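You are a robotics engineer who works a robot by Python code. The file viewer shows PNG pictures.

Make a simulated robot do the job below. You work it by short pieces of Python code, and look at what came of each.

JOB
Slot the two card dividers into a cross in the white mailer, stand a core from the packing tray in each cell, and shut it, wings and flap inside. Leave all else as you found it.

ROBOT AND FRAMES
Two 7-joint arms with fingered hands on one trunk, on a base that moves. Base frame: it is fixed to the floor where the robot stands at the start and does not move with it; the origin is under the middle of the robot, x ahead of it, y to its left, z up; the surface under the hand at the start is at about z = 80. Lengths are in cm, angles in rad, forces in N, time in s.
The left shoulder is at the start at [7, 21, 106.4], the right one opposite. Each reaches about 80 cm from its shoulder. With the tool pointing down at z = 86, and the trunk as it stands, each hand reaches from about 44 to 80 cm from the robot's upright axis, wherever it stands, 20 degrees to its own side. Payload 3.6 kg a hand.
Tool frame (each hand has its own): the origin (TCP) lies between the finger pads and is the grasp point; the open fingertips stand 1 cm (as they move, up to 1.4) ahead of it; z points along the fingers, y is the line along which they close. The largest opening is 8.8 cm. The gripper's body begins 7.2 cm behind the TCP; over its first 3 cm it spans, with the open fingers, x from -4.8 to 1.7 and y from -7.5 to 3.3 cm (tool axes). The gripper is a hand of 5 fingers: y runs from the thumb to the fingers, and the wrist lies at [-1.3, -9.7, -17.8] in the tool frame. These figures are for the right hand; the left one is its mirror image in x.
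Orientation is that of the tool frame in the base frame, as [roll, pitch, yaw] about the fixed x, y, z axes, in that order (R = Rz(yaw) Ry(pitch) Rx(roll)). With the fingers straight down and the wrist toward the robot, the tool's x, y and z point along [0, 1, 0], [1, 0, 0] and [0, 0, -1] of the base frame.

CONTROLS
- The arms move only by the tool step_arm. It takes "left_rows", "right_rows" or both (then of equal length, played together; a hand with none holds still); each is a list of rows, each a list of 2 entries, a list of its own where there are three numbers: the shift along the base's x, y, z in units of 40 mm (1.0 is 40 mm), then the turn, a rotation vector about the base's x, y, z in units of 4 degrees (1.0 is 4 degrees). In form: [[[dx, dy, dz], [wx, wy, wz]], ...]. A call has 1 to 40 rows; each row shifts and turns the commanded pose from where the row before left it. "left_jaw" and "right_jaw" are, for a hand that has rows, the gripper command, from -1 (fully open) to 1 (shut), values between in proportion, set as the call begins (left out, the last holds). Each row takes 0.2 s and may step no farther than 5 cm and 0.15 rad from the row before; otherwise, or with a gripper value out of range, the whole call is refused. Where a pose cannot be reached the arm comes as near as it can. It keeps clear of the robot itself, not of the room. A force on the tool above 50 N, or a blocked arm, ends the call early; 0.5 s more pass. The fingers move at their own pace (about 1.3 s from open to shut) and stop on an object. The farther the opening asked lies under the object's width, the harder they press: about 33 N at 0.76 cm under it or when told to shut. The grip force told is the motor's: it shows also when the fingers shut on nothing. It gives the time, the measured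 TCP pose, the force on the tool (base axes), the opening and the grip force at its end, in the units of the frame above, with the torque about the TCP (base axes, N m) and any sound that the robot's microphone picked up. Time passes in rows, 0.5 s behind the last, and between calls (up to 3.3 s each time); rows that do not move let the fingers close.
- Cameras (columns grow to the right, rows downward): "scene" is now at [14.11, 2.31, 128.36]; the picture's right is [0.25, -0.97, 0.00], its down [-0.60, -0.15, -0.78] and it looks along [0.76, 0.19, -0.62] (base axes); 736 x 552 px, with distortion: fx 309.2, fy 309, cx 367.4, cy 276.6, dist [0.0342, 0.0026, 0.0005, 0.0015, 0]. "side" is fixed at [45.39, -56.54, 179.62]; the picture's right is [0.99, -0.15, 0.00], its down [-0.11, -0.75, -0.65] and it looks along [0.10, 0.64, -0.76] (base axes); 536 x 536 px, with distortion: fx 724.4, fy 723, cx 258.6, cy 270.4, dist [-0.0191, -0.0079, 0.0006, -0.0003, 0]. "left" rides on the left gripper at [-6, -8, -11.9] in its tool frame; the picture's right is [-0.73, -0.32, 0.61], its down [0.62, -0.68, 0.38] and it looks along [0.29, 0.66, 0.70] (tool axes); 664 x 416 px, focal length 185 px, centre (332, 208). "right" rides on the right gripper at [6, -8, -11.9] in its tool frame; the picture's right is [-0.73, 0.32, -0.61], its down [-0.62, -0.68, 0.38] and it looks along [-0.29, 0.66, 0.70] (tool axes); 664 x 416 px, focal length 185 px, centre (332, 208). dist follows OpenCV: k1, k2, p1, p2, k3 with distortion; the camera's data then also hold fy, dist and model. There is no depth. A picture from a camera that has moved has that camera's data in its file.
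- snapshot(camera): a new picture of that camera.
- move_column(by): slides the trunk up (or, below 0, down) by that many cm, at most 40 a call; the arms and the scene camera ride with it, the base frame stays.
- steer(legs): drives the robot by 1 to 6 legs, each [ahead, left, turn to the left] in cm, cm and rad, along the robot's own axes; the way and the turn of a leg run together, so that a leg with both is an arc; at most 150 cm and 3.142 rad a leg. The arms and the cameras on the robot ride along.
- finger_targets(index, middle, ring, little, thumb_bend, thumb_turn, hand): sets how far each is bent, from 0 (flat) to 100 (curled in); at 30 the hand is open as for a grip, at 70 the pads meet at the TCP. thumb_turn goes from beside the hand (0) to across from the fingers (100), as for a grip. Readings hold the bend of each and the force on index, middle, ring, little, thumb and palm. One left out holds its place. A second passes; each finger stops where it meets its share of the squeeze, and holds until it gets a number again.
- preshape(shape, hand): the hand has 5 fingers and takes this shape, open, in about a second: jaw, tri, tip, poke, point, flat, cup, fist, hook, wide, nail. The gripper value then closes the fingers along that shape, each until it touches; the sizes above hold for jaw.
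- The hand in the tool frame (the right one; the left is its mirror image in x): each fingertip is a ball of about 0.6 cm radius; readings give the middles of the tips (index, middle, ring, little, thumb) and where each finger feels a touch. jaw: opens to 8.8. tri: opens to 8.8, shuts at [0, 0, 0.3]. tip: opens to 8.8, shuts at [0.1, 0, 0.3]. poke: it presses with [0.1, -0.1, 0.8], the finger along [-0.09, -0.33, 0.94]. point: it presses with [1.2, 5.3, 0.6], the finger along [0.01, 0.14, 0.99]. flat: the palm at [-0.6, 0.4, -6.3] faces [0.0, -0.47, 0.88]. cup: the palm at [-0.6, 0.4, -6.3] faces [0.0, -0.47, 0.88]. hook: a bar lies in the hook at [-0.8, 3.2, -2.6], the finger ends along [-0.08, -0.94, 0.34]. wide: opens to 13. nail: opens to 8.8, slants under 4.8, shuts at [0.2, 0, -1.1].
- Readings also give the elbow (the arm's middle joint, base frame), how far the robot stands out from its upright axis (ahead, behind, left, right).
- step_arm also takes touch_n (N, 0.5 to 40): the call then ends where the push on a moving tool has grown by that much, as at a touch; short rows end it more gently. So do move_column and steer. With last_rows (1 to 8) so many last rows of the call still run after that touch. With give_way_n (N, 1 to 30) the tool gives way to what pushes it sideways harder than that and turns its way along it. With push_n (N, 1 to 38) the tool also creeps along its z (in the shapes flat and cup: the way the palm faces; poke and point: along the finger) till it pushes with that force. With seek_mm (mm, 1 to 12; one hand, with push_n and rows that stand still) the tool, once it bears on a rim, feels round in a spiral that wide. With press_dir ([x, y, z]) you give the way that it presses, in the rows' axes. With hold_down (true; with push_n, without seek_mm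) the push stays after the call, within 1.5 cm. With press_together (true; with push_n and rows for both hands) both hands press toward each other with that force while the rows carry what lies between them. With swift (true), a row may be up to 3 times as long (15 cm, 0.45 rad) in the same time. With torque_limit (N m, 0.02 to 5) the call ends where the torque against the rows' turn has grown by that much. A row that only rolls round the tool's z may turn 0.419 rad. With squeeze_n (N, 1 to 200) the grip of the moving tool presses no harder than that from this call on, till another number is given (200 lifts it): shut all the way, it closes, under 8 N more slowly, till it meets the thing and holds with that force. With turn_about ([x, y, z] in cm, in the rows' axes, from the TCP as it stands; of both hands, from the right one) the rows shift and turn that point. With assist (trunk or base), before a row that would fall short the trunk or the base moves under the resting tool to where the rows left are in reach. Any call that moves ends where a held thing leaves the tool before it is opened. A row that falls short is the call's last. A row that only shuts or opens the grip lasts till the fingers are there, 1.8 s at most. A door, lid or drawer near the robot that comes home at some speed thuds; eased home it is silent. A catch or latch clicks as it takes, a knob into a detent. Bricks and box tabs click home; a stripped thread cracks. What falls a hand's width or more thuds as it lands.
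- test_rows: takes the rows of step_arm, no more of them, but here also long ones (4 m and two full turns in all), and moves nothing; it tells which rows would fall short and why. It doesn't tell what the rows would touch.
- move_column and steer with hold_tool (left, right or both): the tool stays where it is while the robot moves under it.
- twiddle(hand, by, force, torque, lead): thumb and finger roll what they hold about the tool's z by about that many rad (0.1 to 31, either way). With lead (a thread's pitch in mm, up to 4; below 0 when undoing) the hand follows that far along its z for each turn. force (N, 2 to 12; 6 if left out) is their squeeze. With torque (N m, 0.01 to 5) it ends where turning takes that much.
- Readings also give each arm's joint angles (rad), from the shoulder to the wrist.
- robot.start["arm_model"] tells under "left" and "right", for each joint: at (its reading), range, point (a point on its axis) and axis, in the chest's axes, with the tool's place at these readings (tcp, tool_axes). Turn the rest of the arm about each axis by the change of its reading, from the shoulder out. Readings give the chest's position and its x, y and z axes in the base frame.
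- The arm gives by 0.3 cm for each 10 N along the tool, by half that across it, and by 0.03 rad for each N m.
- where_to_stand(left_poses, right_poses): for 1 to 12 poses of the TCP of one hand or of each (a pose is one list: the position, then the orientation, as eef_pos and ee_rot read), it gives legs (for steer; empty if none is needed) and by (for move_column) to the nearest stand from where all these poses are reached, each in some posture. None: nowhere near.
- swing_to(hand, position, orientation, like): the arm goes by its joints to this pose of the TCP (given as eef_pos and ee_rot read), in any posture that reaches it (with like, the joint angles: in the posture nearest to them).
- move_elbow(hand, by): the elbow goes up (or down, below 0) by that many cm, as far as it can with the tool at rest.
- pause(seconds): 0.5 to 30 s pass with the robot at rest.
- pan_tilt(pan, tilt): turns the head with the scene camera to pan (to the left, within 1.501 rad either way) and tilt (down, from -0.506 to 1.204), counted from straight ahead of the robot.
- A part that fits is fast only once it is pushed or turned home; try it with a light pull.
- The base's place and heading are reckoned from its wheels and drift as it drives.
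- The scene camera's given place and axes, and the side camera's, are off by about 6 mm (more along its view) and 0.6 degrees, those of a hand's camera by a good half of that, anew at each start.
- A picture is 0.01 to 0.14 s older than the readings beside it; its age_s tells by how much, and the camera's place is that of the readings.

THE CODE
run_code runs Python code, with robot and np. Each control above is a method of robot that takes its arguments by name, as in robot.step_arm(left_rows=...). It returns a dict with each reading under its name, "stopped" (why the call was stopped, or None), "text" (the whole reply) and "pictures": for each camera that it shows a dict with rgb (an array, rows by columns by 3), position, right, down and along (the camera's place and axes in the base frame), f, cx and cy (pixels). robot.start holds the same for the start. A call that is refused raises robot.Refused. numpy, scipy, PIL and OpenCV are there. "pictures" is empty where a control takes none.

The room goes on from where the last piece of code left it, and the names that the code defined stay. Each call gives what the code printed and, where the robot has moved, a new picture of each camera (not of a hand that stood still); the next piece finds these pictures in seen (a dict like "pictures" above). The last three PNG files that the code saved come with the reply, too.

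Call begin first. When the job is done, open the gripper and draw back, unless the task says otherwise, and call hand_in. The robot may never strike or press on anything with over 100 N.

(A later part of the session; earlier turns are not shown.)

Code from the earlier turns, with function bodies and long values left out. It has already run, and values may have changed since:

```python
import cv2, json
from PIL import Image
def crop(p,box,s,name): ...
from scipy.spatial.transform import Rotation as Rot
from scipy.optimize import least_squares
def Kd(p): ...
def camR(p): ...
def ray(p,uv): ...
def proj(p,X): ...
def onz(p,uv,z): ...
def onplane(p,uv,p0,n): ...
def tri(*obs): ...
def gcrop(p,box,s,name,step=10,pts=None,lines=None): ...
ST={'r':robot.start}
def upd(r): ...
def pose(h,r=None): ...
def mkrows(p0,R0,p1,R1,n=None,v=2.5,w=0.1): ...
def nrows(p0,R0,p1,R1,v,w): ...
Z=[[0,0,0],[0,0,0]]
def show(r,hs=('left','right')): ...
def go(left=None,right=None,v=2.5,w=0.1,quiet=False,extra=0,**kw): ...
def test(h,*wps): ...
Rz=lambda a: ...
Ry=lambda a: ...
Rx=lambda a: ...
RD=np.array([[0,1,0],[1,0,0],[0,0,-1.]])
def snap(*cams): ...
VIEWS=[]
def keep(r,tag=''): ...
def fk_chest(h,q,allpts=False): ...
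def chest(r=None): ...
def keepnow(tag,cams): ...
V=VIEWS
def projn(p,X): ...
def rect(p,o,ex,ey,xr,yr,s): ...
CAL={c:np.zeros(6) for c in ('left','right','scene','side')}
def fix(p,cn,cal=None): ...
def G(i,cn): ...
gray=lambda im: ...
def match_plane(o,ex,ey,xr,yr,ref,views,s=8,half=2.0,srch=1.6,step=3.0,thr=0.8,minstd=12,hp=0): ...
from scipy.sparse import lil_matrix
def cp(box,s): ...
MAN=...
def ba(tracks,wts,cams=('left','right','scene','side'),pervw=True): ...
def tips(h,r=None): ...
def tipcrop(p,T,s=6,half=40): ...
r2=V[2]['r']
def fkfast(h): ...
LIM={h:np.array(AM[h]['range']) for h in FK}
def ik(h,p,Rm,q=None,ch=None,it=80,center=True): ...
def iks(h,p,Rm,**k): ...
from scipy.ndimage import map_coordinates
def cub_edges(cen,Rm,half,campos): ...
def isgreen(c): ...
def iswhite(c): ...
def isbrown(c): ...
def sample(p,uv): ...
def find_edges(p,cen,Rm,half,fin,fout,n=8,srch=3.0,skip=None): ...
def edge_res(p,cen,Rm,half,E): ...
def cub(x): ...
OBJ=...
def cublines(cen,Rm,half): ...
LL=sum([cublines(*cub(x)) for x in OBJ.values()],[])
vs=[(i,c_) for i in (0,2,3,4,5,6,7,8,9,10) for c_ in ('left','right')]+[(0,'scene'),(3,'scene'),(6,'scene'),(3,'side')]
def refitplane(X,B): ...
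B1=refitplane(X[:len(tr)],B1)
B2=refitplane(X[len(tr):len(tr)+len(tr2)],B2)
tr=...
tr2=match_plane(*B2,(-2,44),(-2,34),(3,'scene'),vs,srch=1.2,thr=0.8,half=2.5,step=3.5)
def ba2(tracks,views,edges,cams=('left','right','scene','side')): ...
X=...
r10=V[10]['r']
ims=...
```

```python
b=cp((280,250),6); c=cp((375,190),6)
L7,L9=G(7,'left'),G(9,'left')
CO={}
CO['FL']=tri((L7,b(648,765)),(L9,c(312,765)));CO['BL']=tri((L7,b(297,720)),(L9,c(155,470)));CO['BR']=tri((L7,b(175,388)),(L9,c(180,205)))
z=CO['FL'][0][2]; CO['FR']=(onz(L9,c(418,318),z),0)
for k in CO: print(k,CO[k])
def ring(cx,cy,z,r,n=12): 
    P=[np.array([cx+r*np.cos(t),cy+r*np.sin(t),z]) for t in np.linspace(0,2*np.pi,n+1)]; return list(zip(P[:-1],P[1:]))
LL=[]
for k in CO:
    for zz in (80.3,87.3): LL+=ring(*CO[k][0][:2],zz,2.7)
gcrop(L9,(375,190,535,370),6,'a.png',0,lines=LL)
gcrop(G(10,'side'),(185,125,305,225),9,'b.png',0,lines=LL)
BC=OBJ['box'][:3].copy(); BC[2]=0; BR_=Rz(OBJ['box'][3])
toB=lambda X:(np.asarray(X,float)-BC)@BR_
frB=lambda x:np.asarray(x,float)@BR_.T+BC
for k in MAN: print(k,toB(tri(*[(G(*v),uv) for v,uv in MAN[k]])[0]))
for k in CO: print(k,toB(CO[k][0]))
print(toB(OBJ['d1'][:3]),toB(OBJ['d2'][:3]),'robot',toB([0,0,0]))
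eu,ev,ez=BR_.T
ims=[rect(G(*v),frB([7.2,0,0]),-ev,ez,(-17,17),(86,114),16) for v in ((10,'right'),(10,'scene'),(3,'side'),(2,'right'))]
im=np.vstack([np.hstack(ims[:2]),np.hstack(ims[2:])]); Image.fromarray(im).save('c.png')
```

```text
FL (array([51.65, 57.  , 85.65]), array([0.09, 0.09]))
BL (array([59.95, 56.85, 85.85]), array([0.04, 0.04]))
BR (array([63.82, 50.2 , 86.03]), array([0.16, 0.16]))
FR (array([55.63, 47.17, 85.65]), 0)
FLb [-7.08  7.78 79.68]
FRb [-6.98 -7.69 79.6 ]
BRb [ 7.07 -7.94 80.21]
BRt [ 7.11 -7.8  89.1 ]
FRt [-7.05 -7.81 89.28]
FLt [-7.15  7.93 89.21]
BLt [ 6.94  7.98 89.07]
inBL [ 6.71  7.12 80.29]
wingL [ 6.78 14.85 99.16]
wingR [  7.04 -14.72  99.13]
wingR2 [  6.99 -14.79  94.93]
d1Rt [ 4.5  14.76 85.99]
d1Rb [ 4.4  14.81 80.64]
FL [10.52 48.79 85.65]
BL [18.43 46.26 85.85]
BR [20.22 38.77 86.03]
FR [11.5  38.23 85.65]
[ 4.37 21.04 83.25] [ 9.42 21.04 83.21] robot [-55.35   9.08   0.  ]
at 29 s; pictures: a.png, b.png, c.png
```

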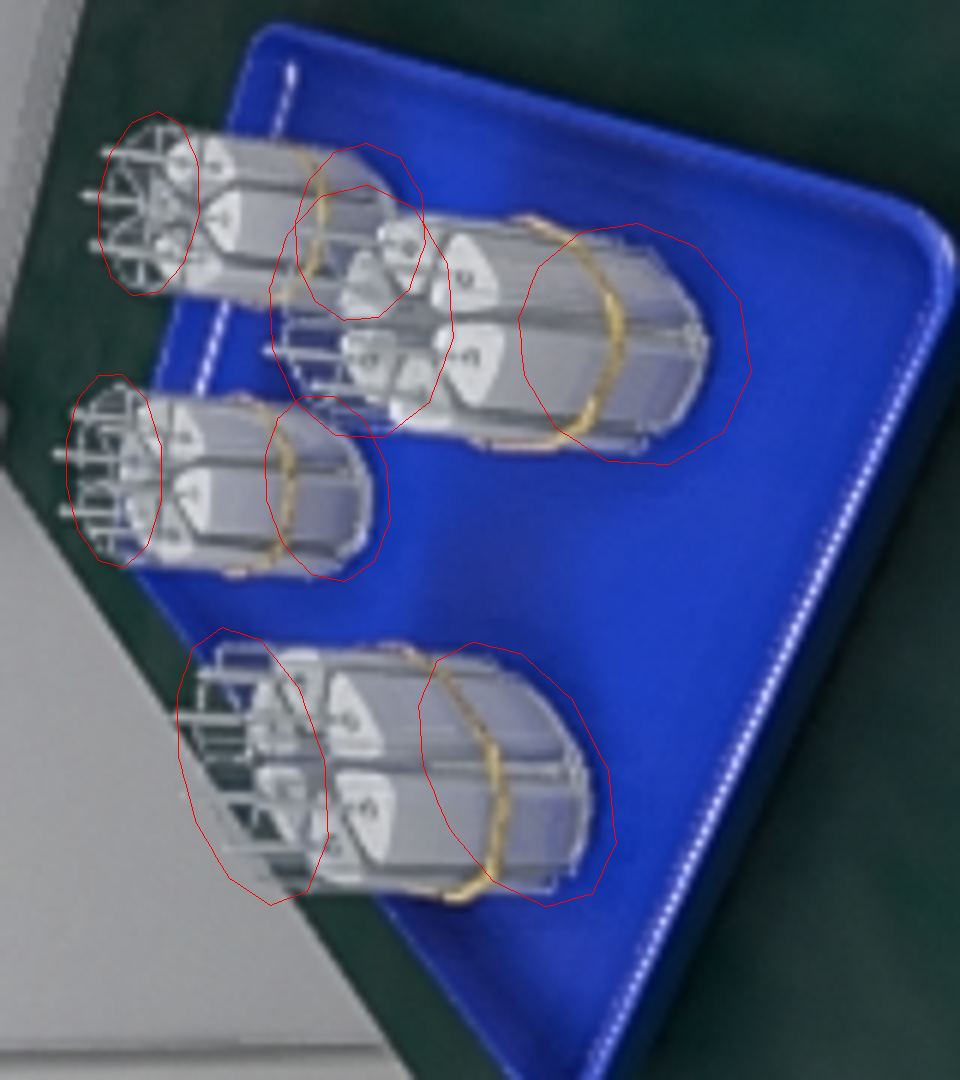

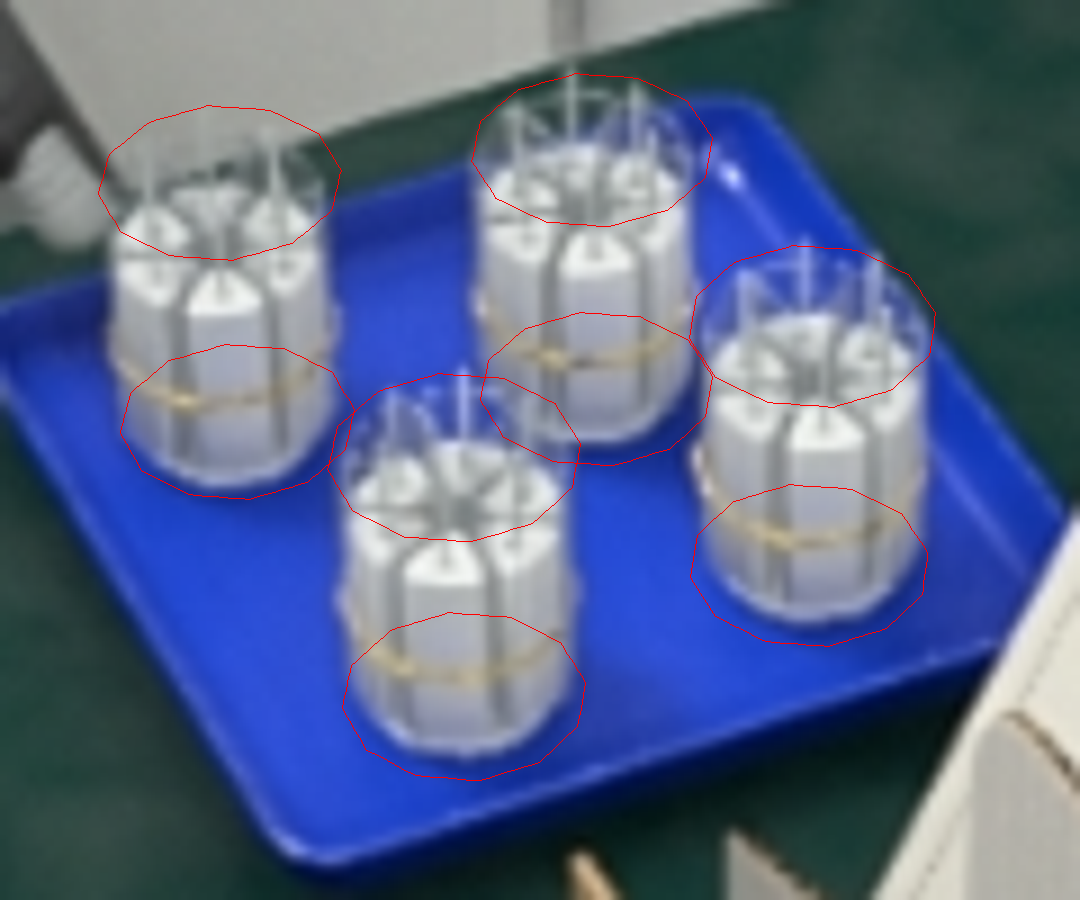

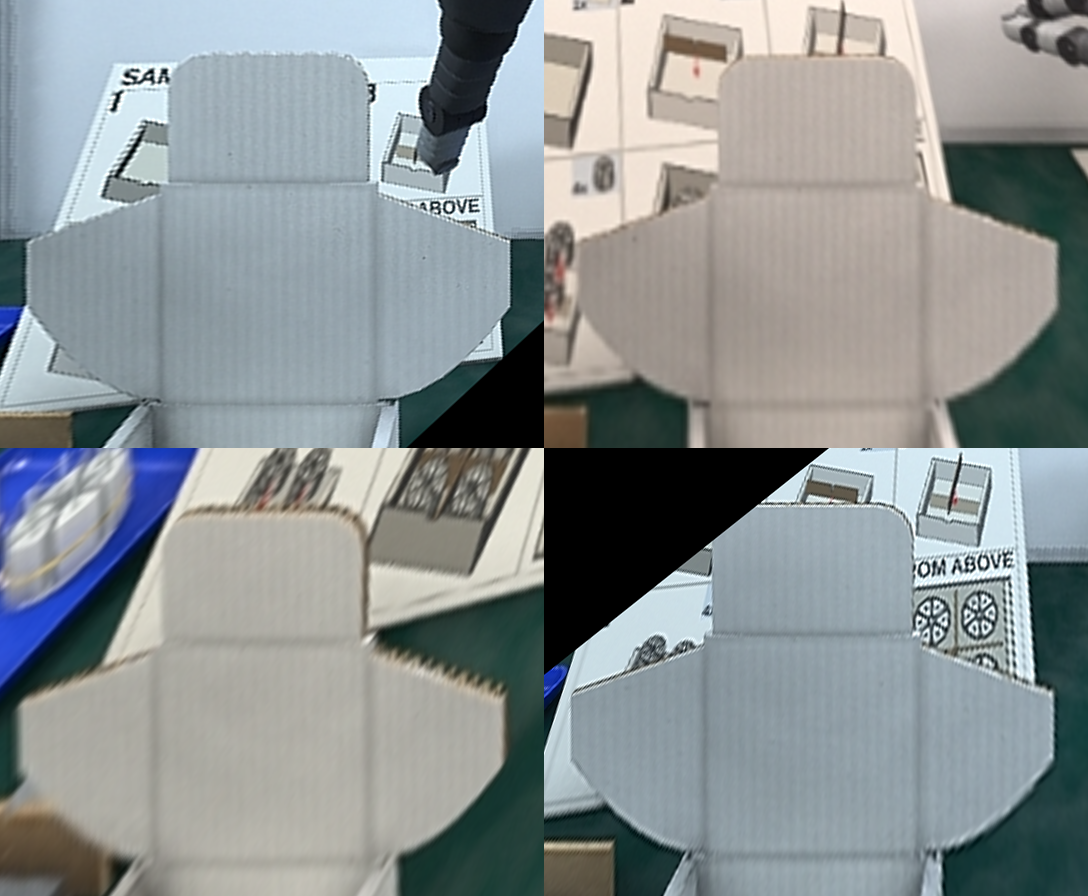

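```python
RB=BR_@RD
def ikbest(h,p,Rm,ch=None,n=12,seed=0):
    rng=np.random.default_rng(seed); lo,hi=LIM[h].T; out=[]
    for k in range(n):
        q=None if k==0 else np.array([1.5,1.1,-1.6,1.8,0,0,0])+rng.uniform(-1,1,7)*[.6,.5,.8,.4,2,1,2.2]
        s=ik(h,p,Rm,q=q,ch=ch)
        if s['ep']<0.05 and s['ea']<0.003 and not any(np.abs(s['q']-o_['q']).max()<0.5 for o_ in out): out.append(s)
    print(h,np.array(p))
    for s in sorted(out,key=lambda s:-s['m'])[:2]: print('    m %.2f'%s['m'],s['q'],'elbow',toB(s['pts'][3]),'wrist',toB(s['pts'][5]))
    return out
print('pick'); ikbest('left',frB([4.37,23.5,84.8]),RB); ikbest('left',frB([9.42,23.5,84.8]),RB)
print('A along v'); ikbest('left',frB([0,2.5,84.8]),RB)
print('A along u'); ikbest('left',frB([-2.5,0,84.8]),Rz(-90)@RB)
print('B along v'); ikbest('right',frB([0,0,84.8]),RB)
print('B along u'); ikbest('right',frB([-1,0,84.8]),Rz(90)@RB)
print('handover'); ikbest('left',[44,3,108],Rx(-90)@RD); ikbest('right',[44,0,108],Rx(90)@RD)
```

```text
pick
left [53.04 31.01 84.8 ]
    m 0.47 [ 1.36  1.06 -1.89  1.82  0.6  -0.94  1.51] elbow [-19.15  46.77 116.03] wrist [ -5.32  24.76 102.59]
    m 0.31 [ 1.23  1.08 -1.72  1.82 -2.56  0.98 -1.7 ] elbow [-19.89  47.2  114.42] wrist [ -5.32  24.76 102.59]
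left [57.88 32.46 84.8 ]
    m 0.56 [ 1.35  0.97 -1.84  1.59  0.71 -0.86  1.37] elbow [-17.52  44.52 115.56] wrist [ -0.27  24.76 102.59]
    m 0.42 [ 1.27  0.98 -1.72  1.6  -2.44  0.89 -1.82] elbow [-18.03  44.84 114.32] wrist [ -0.27  24.76 102.59]
A along v
left [54.9   9.64 84.8 ]
    m 0.29 [ 1.58  0.39 -2.18  1.69 -2.37  1.12 -1.16] elbow [-11.72  27.79 119.15] wrist [ -9.69   3.76 102.59]
    m 0.26 [ 1.55  0.41 -2.13  1.69  0.75 -1.15  1.95] elbow [-11.79  28.39 118.26] wrist [ -9.69   3.76 102.59]
A along u
left [53.23  6.52 84.8 ]
    m 0.73 [ 1.25  0.61 -1.67  1.47  1.68 -0.69 -0.57] elbow [-13.83  34.43 111.85] wrist [ -1.24   9.69 102.59]
    m 0.52 [ 1.47  0.56 -2.01  1.47 -1.18  0.5   2.48] elbow [-12.47  32.83 116.53] wrist [ -1.24   9.69 102.59]
B along v
right [55.62  7.24 84.8 ]
    m 0.50 [ 1.42  0.11 -1.96  1.38 -2.36  0.91 -1.73] elbow [-25.82 -22.43 114.76] wrist [ -9.69  -1.26 102.58]
    m 0.47 [ 1.38  0.12 -1.9   1.38  0.75 -0.94  1.37] elbow [-26.13 -22.72 113.79] wrist [ -9.69  -1.26 102.58]
B along u
right [54.67  6.95 84.8 ]
    m 0.40 [ 1.33  0.01 -1.82  0.74 -0.87  1.02  1.73] elbow [-25.54 -19.36 112.45] wrist [  0.26  -9.69 102.58]
    m 0.35 [ 1.28  0.02 -1.69  0.74  2.12 -1.06 -1.38] elbow [-25.89 -19.47 111.37] wrist [  0.26  -9.69 102.58]
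handover
left [ 44   3 108]
    m 0.24 [ 0.43  0.93 -0.79  2.27  0.44 -0.21  2.09] elbow [-25.98  46.57 103.18] wrist [-16.51  19.11 106.74]
    m 0.24 [ 1.09  1.08 -1.56  2.27  2.21  0.34  0.51] elbow [-20.64  47.45 112.74] wrist [-16.51  19.11 106.74]
right [ 44   0 108]
    m 0.25 [ 1.33  0.96 -1.83  2.27  2.25  0.51  0.54] elbow [-43.11 -41.18 115.16] wrist [-27.61 -17.83 106.74]
    m 0.25 [ 1.42  0.95 -1.93  2.27 -0.92 -0.55 -2.54] elbow [-42.42 -41.11 116.51] wrist [-27.62 -17.83 106.74]
at 29 s; pictures: none, as the robot has not moved
```

```python
r=go(left=(frB([-2,26,101]),RB),right=([46,-18,104],Rz(25)@Ry(-10)@RD),w=0.12)
print(r['left_joint angles'],r['right_joint angles'])
for h in('left','right'):
    r=upd(robot.preshape(shape='tri',hand=h)); print(r[h+'_fingertips'],r[h+'_bend'])
def jaw(h,val,n=4,**kw):
    r=upd(robot.step_arm(**{h+'_rows':[Z]*n,h+'_jaw':val},**kw)); return r
def op2j(o): return 1-2*o/8.8
for o_ in (5.5,3,0.3,2.0):
    r=jaw('left',op2j(o_)); print(o_,r['left_opening'],r['left_fingertips'],r['left_bend'])
r=jaw('right',op2j(2.0)); print(r['right_opening'],r['right_fingertips'])
```

```text
t=31.7 stopped=None
 l p=[ 46.23  31.56 101.12] rot=[3.14, 0.002, 1.855] F=[-0.1 -0.8  0.8] open=8.76 grip=0.0 ff=[0.0, 0.0, 0.0, 0.0, 0.0, 0.0]
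 r p=[ 45.85 -18.02 104.01] rot=[2.962, 0.002, 2.009] F=[0.1 0.6 0.4] open=8.78 grip=0.1 ff=[0.1, 0.0, 0.0, 0.0, 0.0, 0.0]
[1.45, 1.384, -1.501, 2.264, 0.911, -1.309, 1.255] [2.274, 1.14, -2.389, 2.372, 0.883, -0.714, 1.117]
[[-0.68, 4.91, 0.19], [0.7, 4.98, 0.29], [2.09, -0.54, -4.38], [3.06, -0.75, -4.61], [0.0, -4.98, 0.14]] [31.0, 30.0, 93.0, 92.0, 30.0, 97.0]
[[0.7, 4.89, 0.23], [-0.78, 5.07, 0.18], [-2.14, -0.67, -4.19], [-3.12, -0.7, -4.66], [0.0, -4.96, 0.09]] [31.0, 30.0, 92.0, 92.0, 30.0, 97.0]
5.5 5.44 [[-0.66, 3.25, 0.24], [0.68, 3.33, 0.29], [2.08, -0.63, -4.63], [3.14, -0.66, -5.26], [-0.01, -3.43, 0.34]] [45.0, 45.0, 95.0, 96.0, 46.0, 99.0]
3 2.93 [[-0.78, 2.16, 0.25], [0.69, 2.1, 0.25], [2.1, -0.56, -4.55], [3.14, -0.66, -5.26], [0.01, -2.05, 0.18]] [56.0, 57.0, 95.0, 96.0, 57.0, 100.0]
0.3 0.22 [[-0.7, 0.61, 0.31], [0.69, 0.67, 0.34], [2.1, -0.56, -4.55], [3.14, -0.66, -5.26], [0.01, -0.86, 0.3]] [68.0, 69.0, 95.0, 96.0, 69.0, 100.0]
2.0 1.93 [[-0.77, 1.67, 0.3], [0.66, 1.69, 0.29], [2.1, -0.56, -4.55], [3.14, -0.66, -5.26], [0.02, -1.75, 0.35]] [60.0, 61.0, 95.0, 96.0, 62.0, 100.0]
1.91 [[0.68, 1.63, 0.37], [-0.63, 1.6, 0.36], [-2.04, -0.6, -4.7], [-3.04, -0.7, -5.1], [-0.01, -1.71, 0.23]]
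at 43 s; pictures: scene, right, left, side
```

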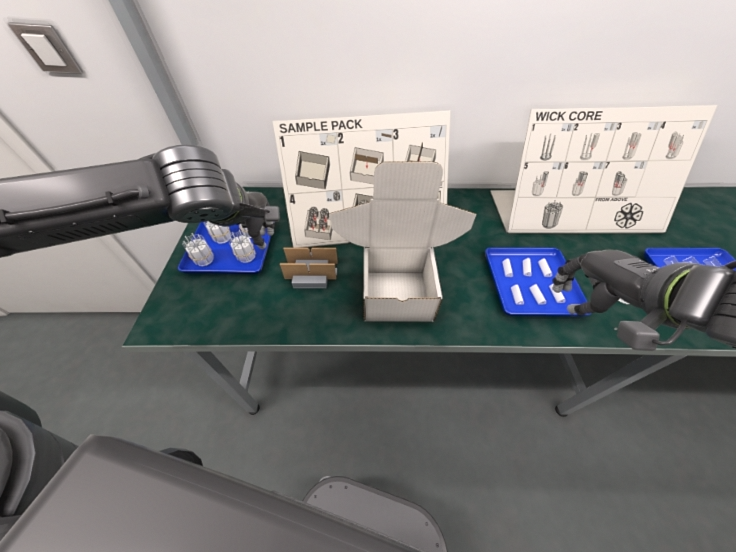

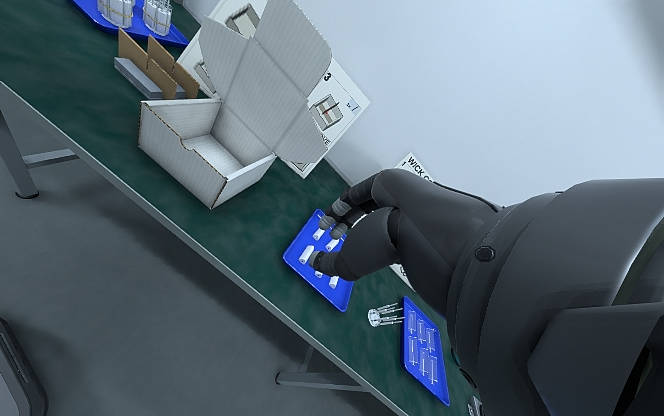

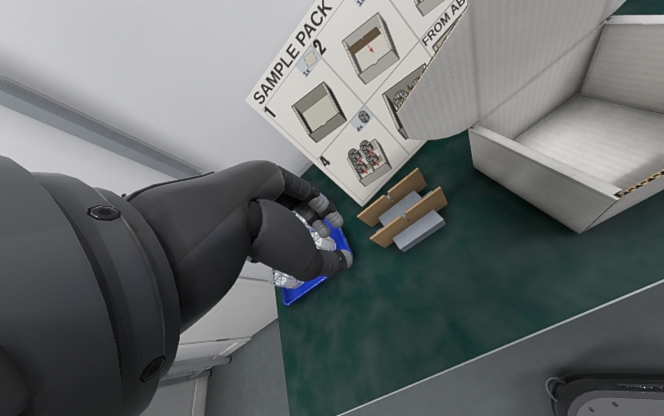

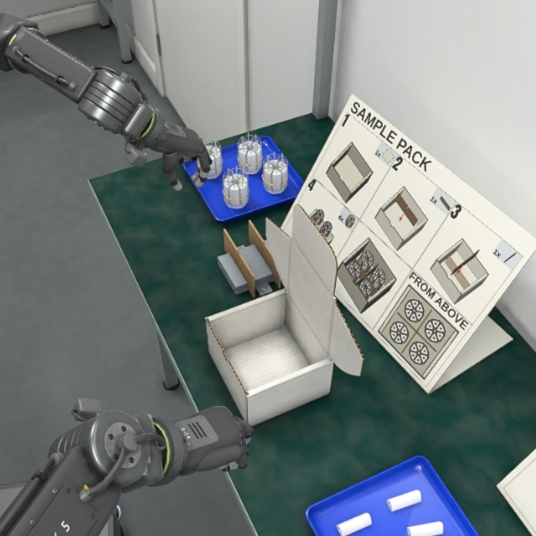

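```python
def showB(h,r=None):
    r=r or ST['r']; p,Rm=pose(h,r)
    print(h,'B:',toB(p),'rot vs RB',np.degrees(Rot.from_matrix(BR_.T@Rm@RD.T).as_rotvec()),'F',np.array(r.get(h+'_mean force',r[h+'_force']))@BR_,'open %.2f grip %.1f'%(r[h+'_opening'],r[h+'_grip_force']),r[h+'_finger forces'],'stopped:',r['stopped'])
    ex_=[l for l in r['text'].split('\n') if not any(l.startswith(k) for k in('clock','left_','right_','left j','right j','trunk','robot x','stands','chest','head'))]
    if ex_: print('   ',ex_)
def mv(h,pB,Rm=None,fine=False,**kw):
    t=(frB(pB) if pB is not None else None,Rm)
    r=go(**{h:t},quiet=True,**kw)
    if fine and not r['stopped']:
        r=go(**{h:t},quiet=True,extra=2)
    showB(h); return r
r=mv('left',[4.4,23.1,90],RB)
r=mv('left',[4.4,23.1,87.6],RB,fine=True,v=1)
i=keepnow('pre',['left','side'])
LL=sum([cublines(*cub(OBJ[n])) for n in('d1','d2')],[])
gcrop(G(i,'left'),(270,110,490,310),5,'a.png',0,lines=LL,pts=tips('left'))
gcrop(G(i,'side'),(180,170,310,310),7,'b.png',0,lines=LL,pts=tips('left'))
```

```text
left B: [ 4.42 23.15 90.22] rot vs RB [-0.11  0.03  0.07] F [ 0.57 -0.17 -0.8 ] open 1.93 grip 0.1 [0.1, 0.0, 0.0, 0.1, 0.0, 0.1] stopped: None
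left B: [ 4.37 23.05 87.62] rot vs RB [-0.11  0.03  0.07] F [ 0.15 -0.21 -0.07] open 1.93 grip 0.1 [0.1, 0.0, 0.1, 0.0, 0.0, 0.0] stopped: None
at 47 s; pictures: scene, left, side, a.png, b.png
```

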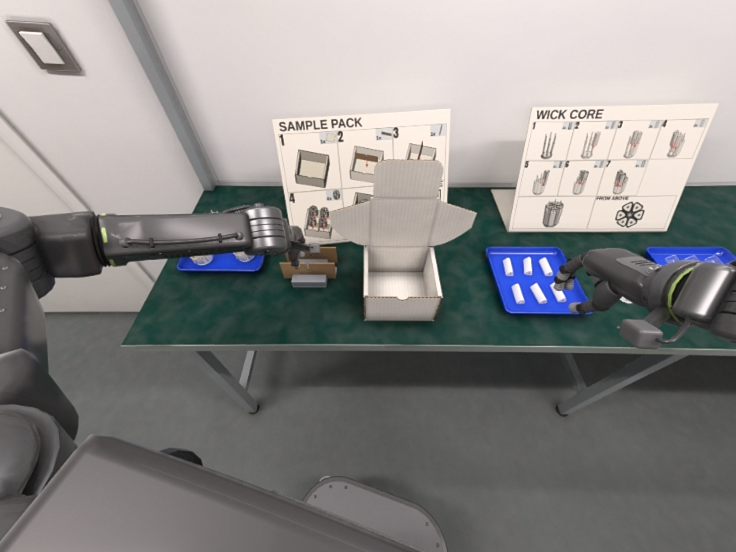

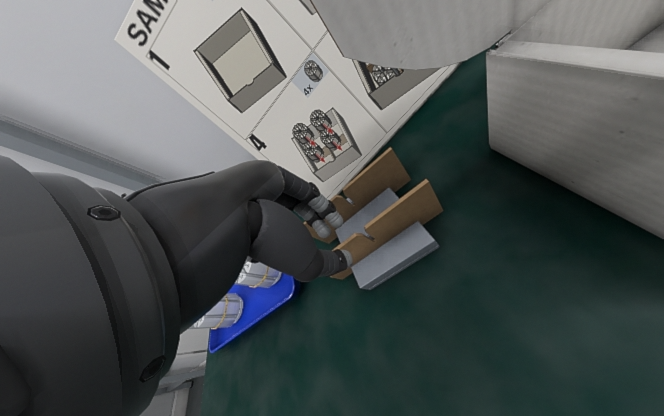

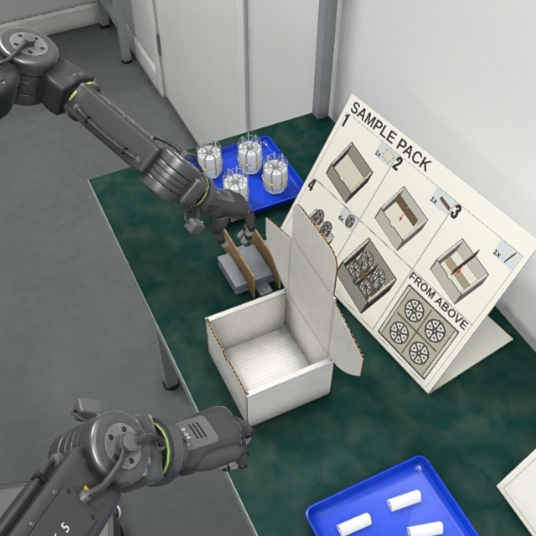

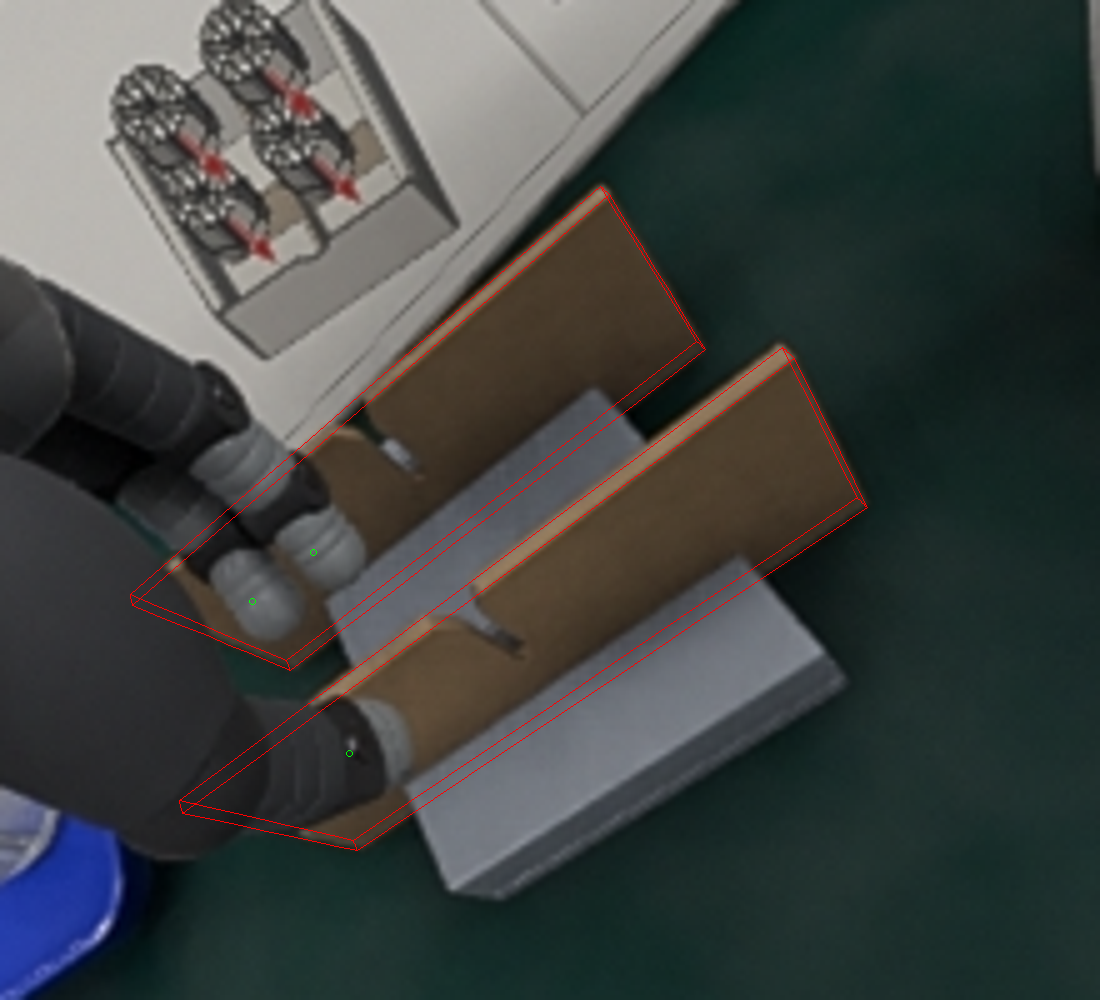

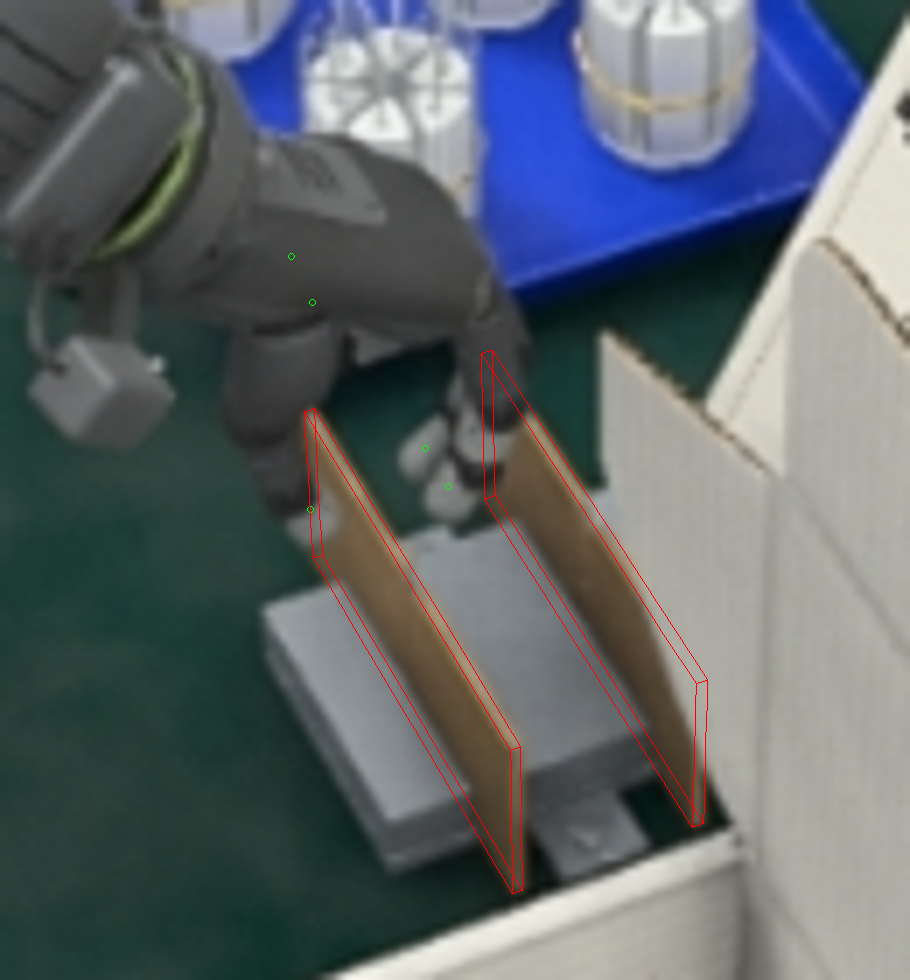

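```python
r=mv('left',[4.42,23.2,85.0],RB,v=0.7,touch_n=4)
r=jaw('left',1,n=6,squeeze_n=15); showB('left'); print(r['left_fingertips']); print(r['text'][-900:])
```

```text
left B: [ 4.56 23.24 84.92] rot vs RB [0.46 0.09 0.07] F [-0.66 -0.11  0.  ] open 1.93 grip 0.1 [0.0, 0.0, 0.0, 0.0, 0.0, 0.0] stopped: None
left B: [ 4.55 23.22 84.91] rot vs RB [ 0.34 -0.03  0.07] F [ 0.01 -0.02 -0.07] open 0.00 grip 15.2 [8.2, 6.7, 0.0, 0.1, 14.8, 0.0] stopped: None
[[-0.79, 0.37, 0.37], [0.61, 0.52, 0.31], [2.0, -0.54, -5.4], [3.1, -0.58, -5.97], [-0.16, -0.59, 0.22]]
f_pos: [45.87, -18.04, 103.99]
right_ee_rot: [2.964, 0.002, 2.008]
right_force: [0.2, 0.1, -0.8]
right_mean force: [-0.02, -0.07, -0.06]
right_wrist_torque: [0.02, 0.01, -0.01]
right_opening: 1.91
right_grip_force: 0.0
right_shape: tri
right_bend: [61.0, 61.0, 95.0, 96.0, 62.0, 100.0]
right_finger forces: [0.0, 0.0, 0.0, 0.0, 0.0, 0.0]
right_fingertips: [[0.68, 1.63, 0.37], [-0.63, 1.6, 0.36], [-2.04, -0.6, -4.7], [-3.04, -0.7, -5.1], [-0.01, -1.71, 0.23]]
right_joint angles: [2.286, 1.141, -2.388, 2.372, 0.902, -0.717, 1.107]
right_elbow: [19.4, -48.2, 127.89]
left joints allow a turn about the tool's z of: [0.698, -1.92]
trunk travel left (down, up): [-74.0, 20.0]
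robot x, y, heading: [-0.02, 0.01, -0.003]
stands out: [57.0, 26.7, 53.5, 55.4]
chest position: [0.32, 0.01, 120.12]
chest axes: [[1.0, 0.0, -0.0024], [0.0, 1.0, -0.0001], [0.0024, 0.0001, 1.0]]
head pan, tilt: [0.302, 0.901]
at 51 s; pictures: scene, left, side
```

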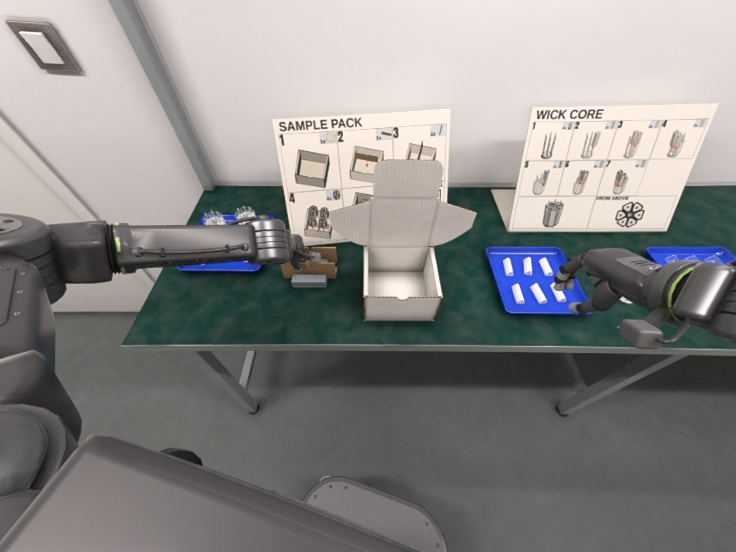

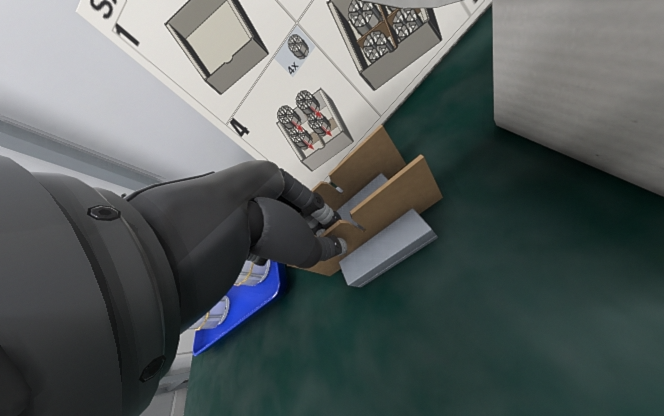

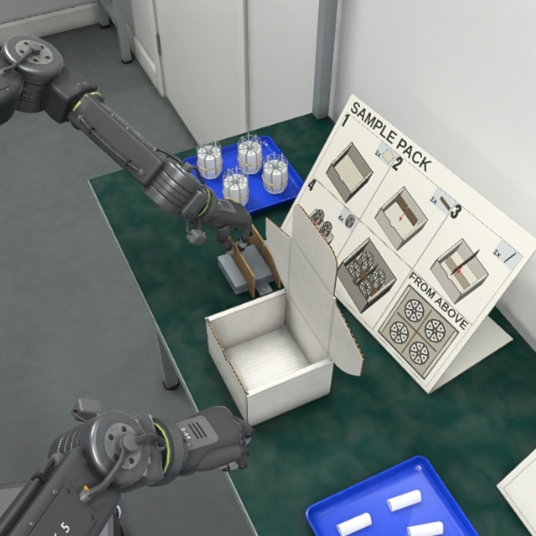

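```python
p,Rm=pose('left'); pb=toB(p)
r=mv('left',pb+[0,0,3.0],None,v=0.5,touch_n=5)
if not r['stopped']: r=mv('left',pb+[-1.0,1.0,7.0],None,v=1.5,extra=2)
print(r['left_fingertips'])
HALF=np.array([0.15,6.325,2.8])
notbrown=lambda c:not isbrown(c) and c[0]<c[2]*1.2+5
def fitcard(pics,cen,Rm,its=(5,3,2),prior=(1.0,0.15),n=14,verbose=True):
    cen=np.array(cen,float); c0,R0=cen.copy(),Rm.copy(); x=np.zeros(6)
    for sr in its:
        Es=[(p,find_edges(p,cen,Rm,HALF,isbrown,notbrown,n=n,srch=sr,skip=lambda l:abs(l[1])<0.12)) for p in pics]; Es=[e for e in Es if e[1]]
        f=lambda x:np.concatenate([edge_res(p,c0+x[:3],Rot.from_rotvec(x[3:]).as_matrix()@R0,HALF,E)*3 for p,E in Es]+[x[:3]/prior[0],x[3:]/prior[1]])
        s=least_squares(f,x,loss='cauchy',f_scale=1.0*sr/2); x=s.x
        cen=c0+x[:3]; Rm=Rot.from_rotvec(x[3:]).as_matrix()@R0
    if verbose:
        sd=np.sqrt(np.diag(np.linalg.inv(s.jac.T@s.jac)))
        print('n',[len(e[1]) for e in Es],'med',np.median(np.abs(s.fun[:-6]))/3,'shift',x[:3],np.degrees(x[3:]),'sd',sd[:3],np.degrees(sd[3:]))
    return cen,Rm
def inhand(h,cen,Rm,r=None):
    p,Rt=pose(h,r); return Rt.T@(cen-p),Rt.T@Rm
def held(h,ih,r=None):
    p,Rt=pose(h,r); return p+Rt@ih[0],Rt@ih[1]
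c_,R_,_=cub(OBJ['d1']); IH=(Rm.T@(c_-p),Rm.T@R_); print(IH)
i=keepnow('lift',['left','side','scene','right'])
cen,Rc=fitcard([G(i,c_) for c_ in('left','side','scene','right')],*held('left',IH)); IH=inhand('left',cen,Rc); print(IH)
gcrop(G(i,'left'),(270,110,490,310),5,'a.png',0,lines=cublines(cen,Rc,HALF),pts=tips('left'))
```

```text
left B: [ 4.4  23.25 87.92] rot vs RB [ 0.29 -0.03  0.01] F [ 0.8  -0.45 -0.4 ] open 0.00 grip 15.5 [7.8, 7.3, 0.0, 0.0, 14.9, 0.0] stopped: None
left B: [ 3.69 24.45 91.84] rot vs RB [ 0.29 -0.03  0.01] F [-0.13  0.11  0.26] open 0.00 grip 15.0 [8.0, 7.1, 0.0, 0.0, 15.1, 0.1] stopped: None
[[-0.79, 0.37, 0.37], [0.61, 0.52, 0.31], [2.14, -0.43, -5.51], [3.07, -0.43, -6.02], [-0.14, -0.65, 0.27]]
(array([-2.19, -0.18,  1.65]), array([[-0.,  1.,  0.],
       [ 1.,  0.,  0.],
       [ 0.,  0., -1.]]))
n [36, 31, 33, 23] med 0.26830038060467903 shift [-0.07 -0.32  0.32] [ 0.78  4.65 -0.95] sd [0.02 0.01 0.04] [0.2  0.33 0.17]
(array([-2.48, -0.34,  1.33]), array([[-0.02,  1.  , -0.03],
       [ 1.  ,  0.02,  0.08],
       [ 0.08, -0.03, -1.  ]]))
at 54 s; pictures: scene, left, side, a.png
```

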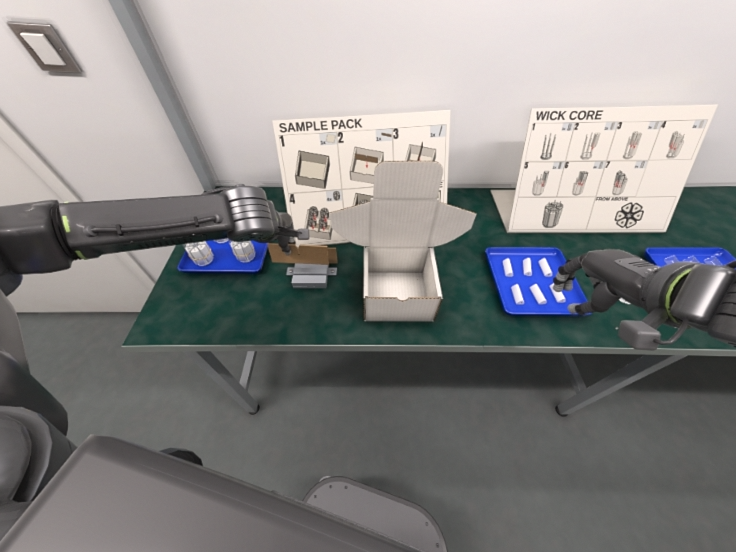

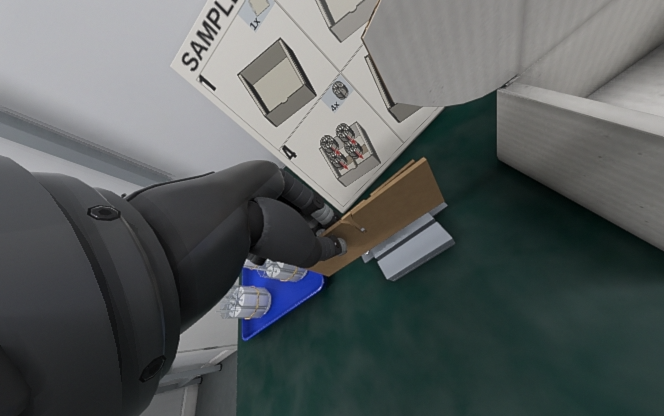

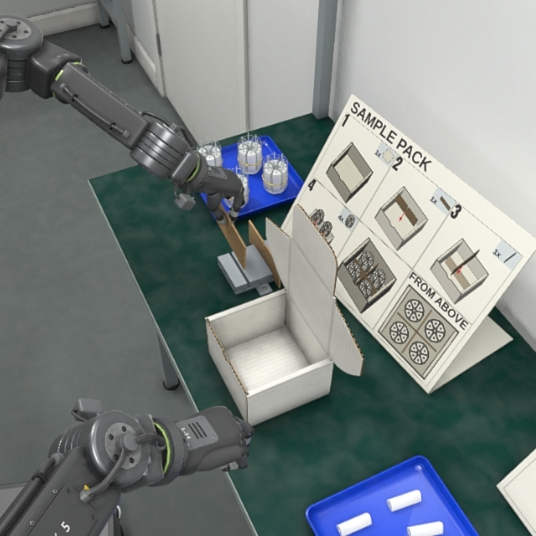

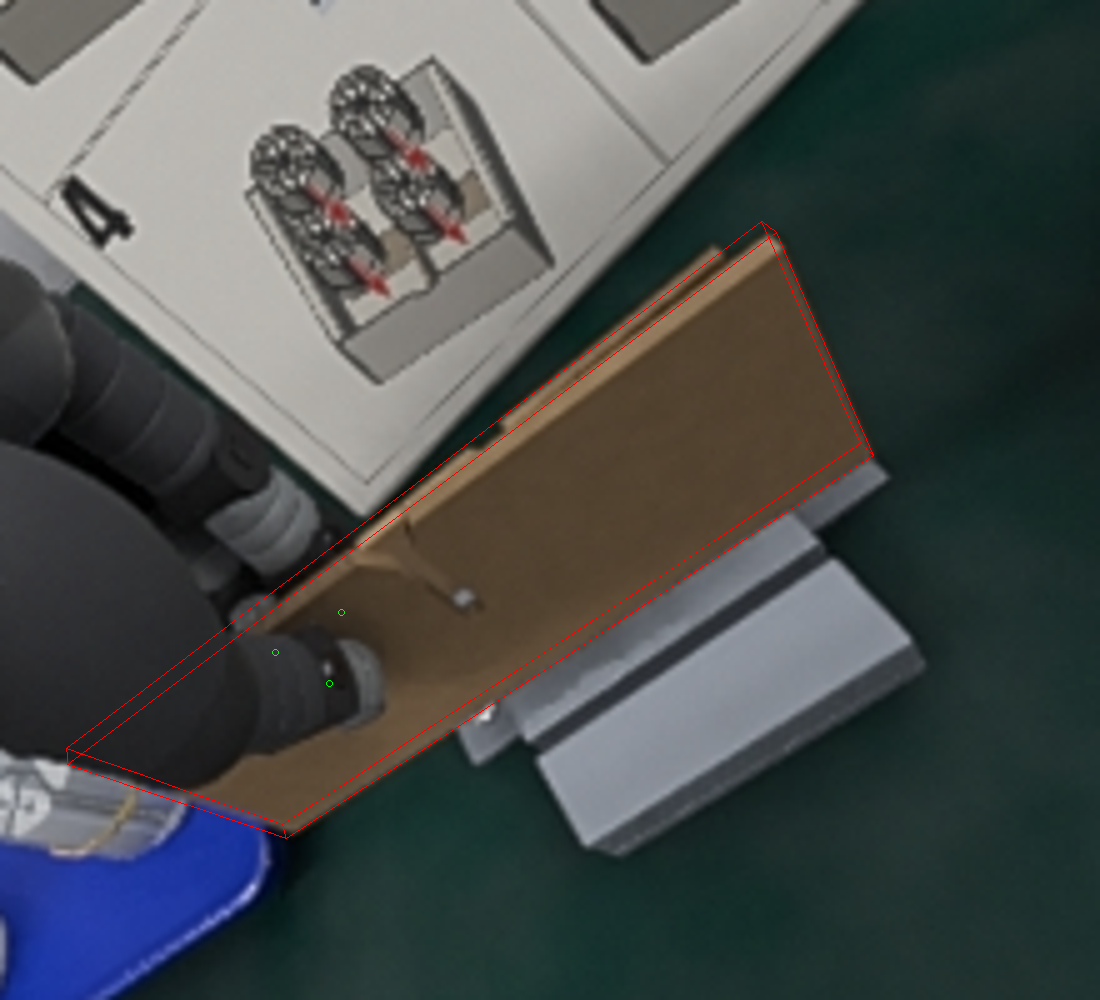

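```python
IH=(np.array([-2.2,-0.12,1.65]),np.array([[0,1,0],[1,0,0],[0,0,-1.]]))
RL=BR_@Rx(-90)@RD; RR=BR_@Rx(90)@RD
pl=frB([-5,17,99]); pr=frB([-5,6,103.4])
iks('left',pl,RL); iks('right',pr,RR)
test('left',(frB([-4,22,99]),RB),(pl,RL)); test('right',(frB([-10,-8,104]),BR_@Rx(50)@RD),(pr,RR))
```

```text
left [45.94 22.08 99.  ] err 0.00 0.000 margin 0.50 q [-0.23  1.15 -0.3   2.02  0.64  0.28  1.87] elbow [  6.71  48.71 107.02] wrist [31.54 36.33 97.74]
right [ 49.11  11.55 103.4 ] err 0.00 0.000 margin 0.82 q [ 1.09  0.52 -1.52  1.69  0.93  0.15  1.77] elbow [ 31.81 -33.86 107.53] wrist [ 44.95  -8.27 102.14]
every row is in reach
left fingertips at the last pose, as now bent (base frame): [[46.5, 21.6, 99.9], [46.5, 21.8, 98.5], [44.0, 27.1, 97.0], [43.8, 27.5, 96.0], [45.5, 21.5, 99.2]]
every row is in reach
right fingertips at the last pose, as now bent (base frame): [[50.5, 12.4, 104.1], [50.5, 12.4, 102.7], [49.8, 7.0, 101.3], [49.9, 6.4, 100.4], [47.4, 11.4, 103.4]]
at 54 s; pictures: scene, side
```

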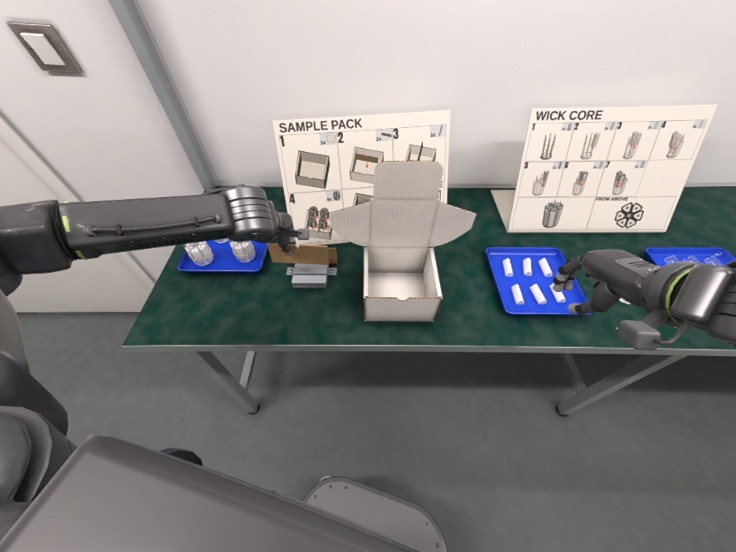

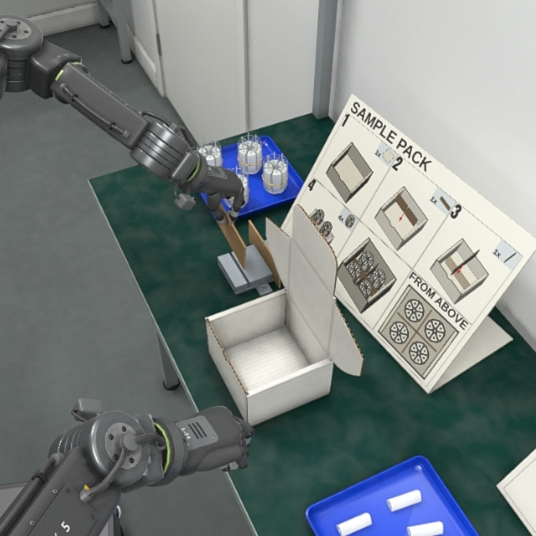

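```python
r=go(left=(frB([-4,22,99]),RB),right=(frB([-10,-8,104]),BR_@Rx(50)@RD))
r=go(left=(pl,RL),right=(pr,RR),extra=3)
i=keepnow('hand',['left','side','scene','right'])
cen,Rc=fitcard([G(i,c_) for c_ in('left','side','scene','right')],*held('left',IH)); IH=inhand('left',cen,Rc); print(IH, toB(cen))
def around(p,cen,half,s,name,**k):
    u=projn(p,cen)[0].astype(int); gcrop(p,(u[0]-half,u[1]-half,u[0]+half,u[1]+half),s,name,0,**k); return np.array(Image.open(name))
def quad(i,cen,lines,pts=None,halfs=(100,70,45,100),cams=('left','side','scene','right'),name='a.png'):
    ims=[cv2.resize(around(G(i,c_),cen,hf,600/(2*hf),'/tmp/t.png',lines=lines,pts=pts),(600,600)) for c_,hf in zip(cams,halfs)]
    if len(ims)==4: im=np.vstack([np.hstack(ims[:2]),np.hstack(ims[2:])])
    else: im=np.hstack(ims)
    Image.fromarray(im).save(name)
quad(i,cen,cublines(cen,Rc,HALF))
```

```text
t=56.1 stopped=None
 l p=[45.64 27.03 99.12] rot=[3.141, 0.0, 1.865] F=[-0.4  0.1 -0.9] open=0.00 grip=14.5 ff=[7.9, 7.2, 0.0, 0.0, 15.0, 0.1]
 r p=[ 48.29  -3.39 104.06] rot=[-3.141, -0.873, 1.861] F=[-0.6 -0.2  0.1] open=1.93 grip=0.0 ff=[0.1, 0.0, 0.2, 0.0, 0.0, 0.0]
t=61.4 stopped=None
 l p=[45.86 23.49 98.9 ] rot=[-3.133, 1.082, 1.869] F=[ 0.8  0.  -1. ] open=0.00 grip=15.4 ff=[8.3, 6.4, 0.0, 0.0, 14.7, 0.0]
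 r p=[ 48.81   7.93 103.42] rot=[-3.124, -1.391, 1.849] F=[-0.7  0.1  1. ] open=1.93 grip=0.1 ff=[0.1, 0.0, 0.0, 0.0, 0.0, 0.0]
  ! left off by 1.41 cm 0.489 rad head pan, tilt: [0.302, 0.901]
  ! right off by 3.63 cm 0.180 rad head pan, tilt: [0.302, 0.901]
n [40, 45, 43, 25] med 0.21675074415326342 shift [-0.17  0.19  0.08] [ 1.07 -0.22 -6.58] sd [0.01 0.01 0.01] [0.16 0.14 0.18]
(array([-2.17, -0.23,  1.41]), array([[-0.06,  1.  , -0.02],
       [ 0.99,  0.06,  0.1 ],
       [ 0.1 , -0.01, -1.  ]])) [ -4.9   16.11 100.15]
at 61 s; pictures: scene, right, left, side, t.png, a.png
```

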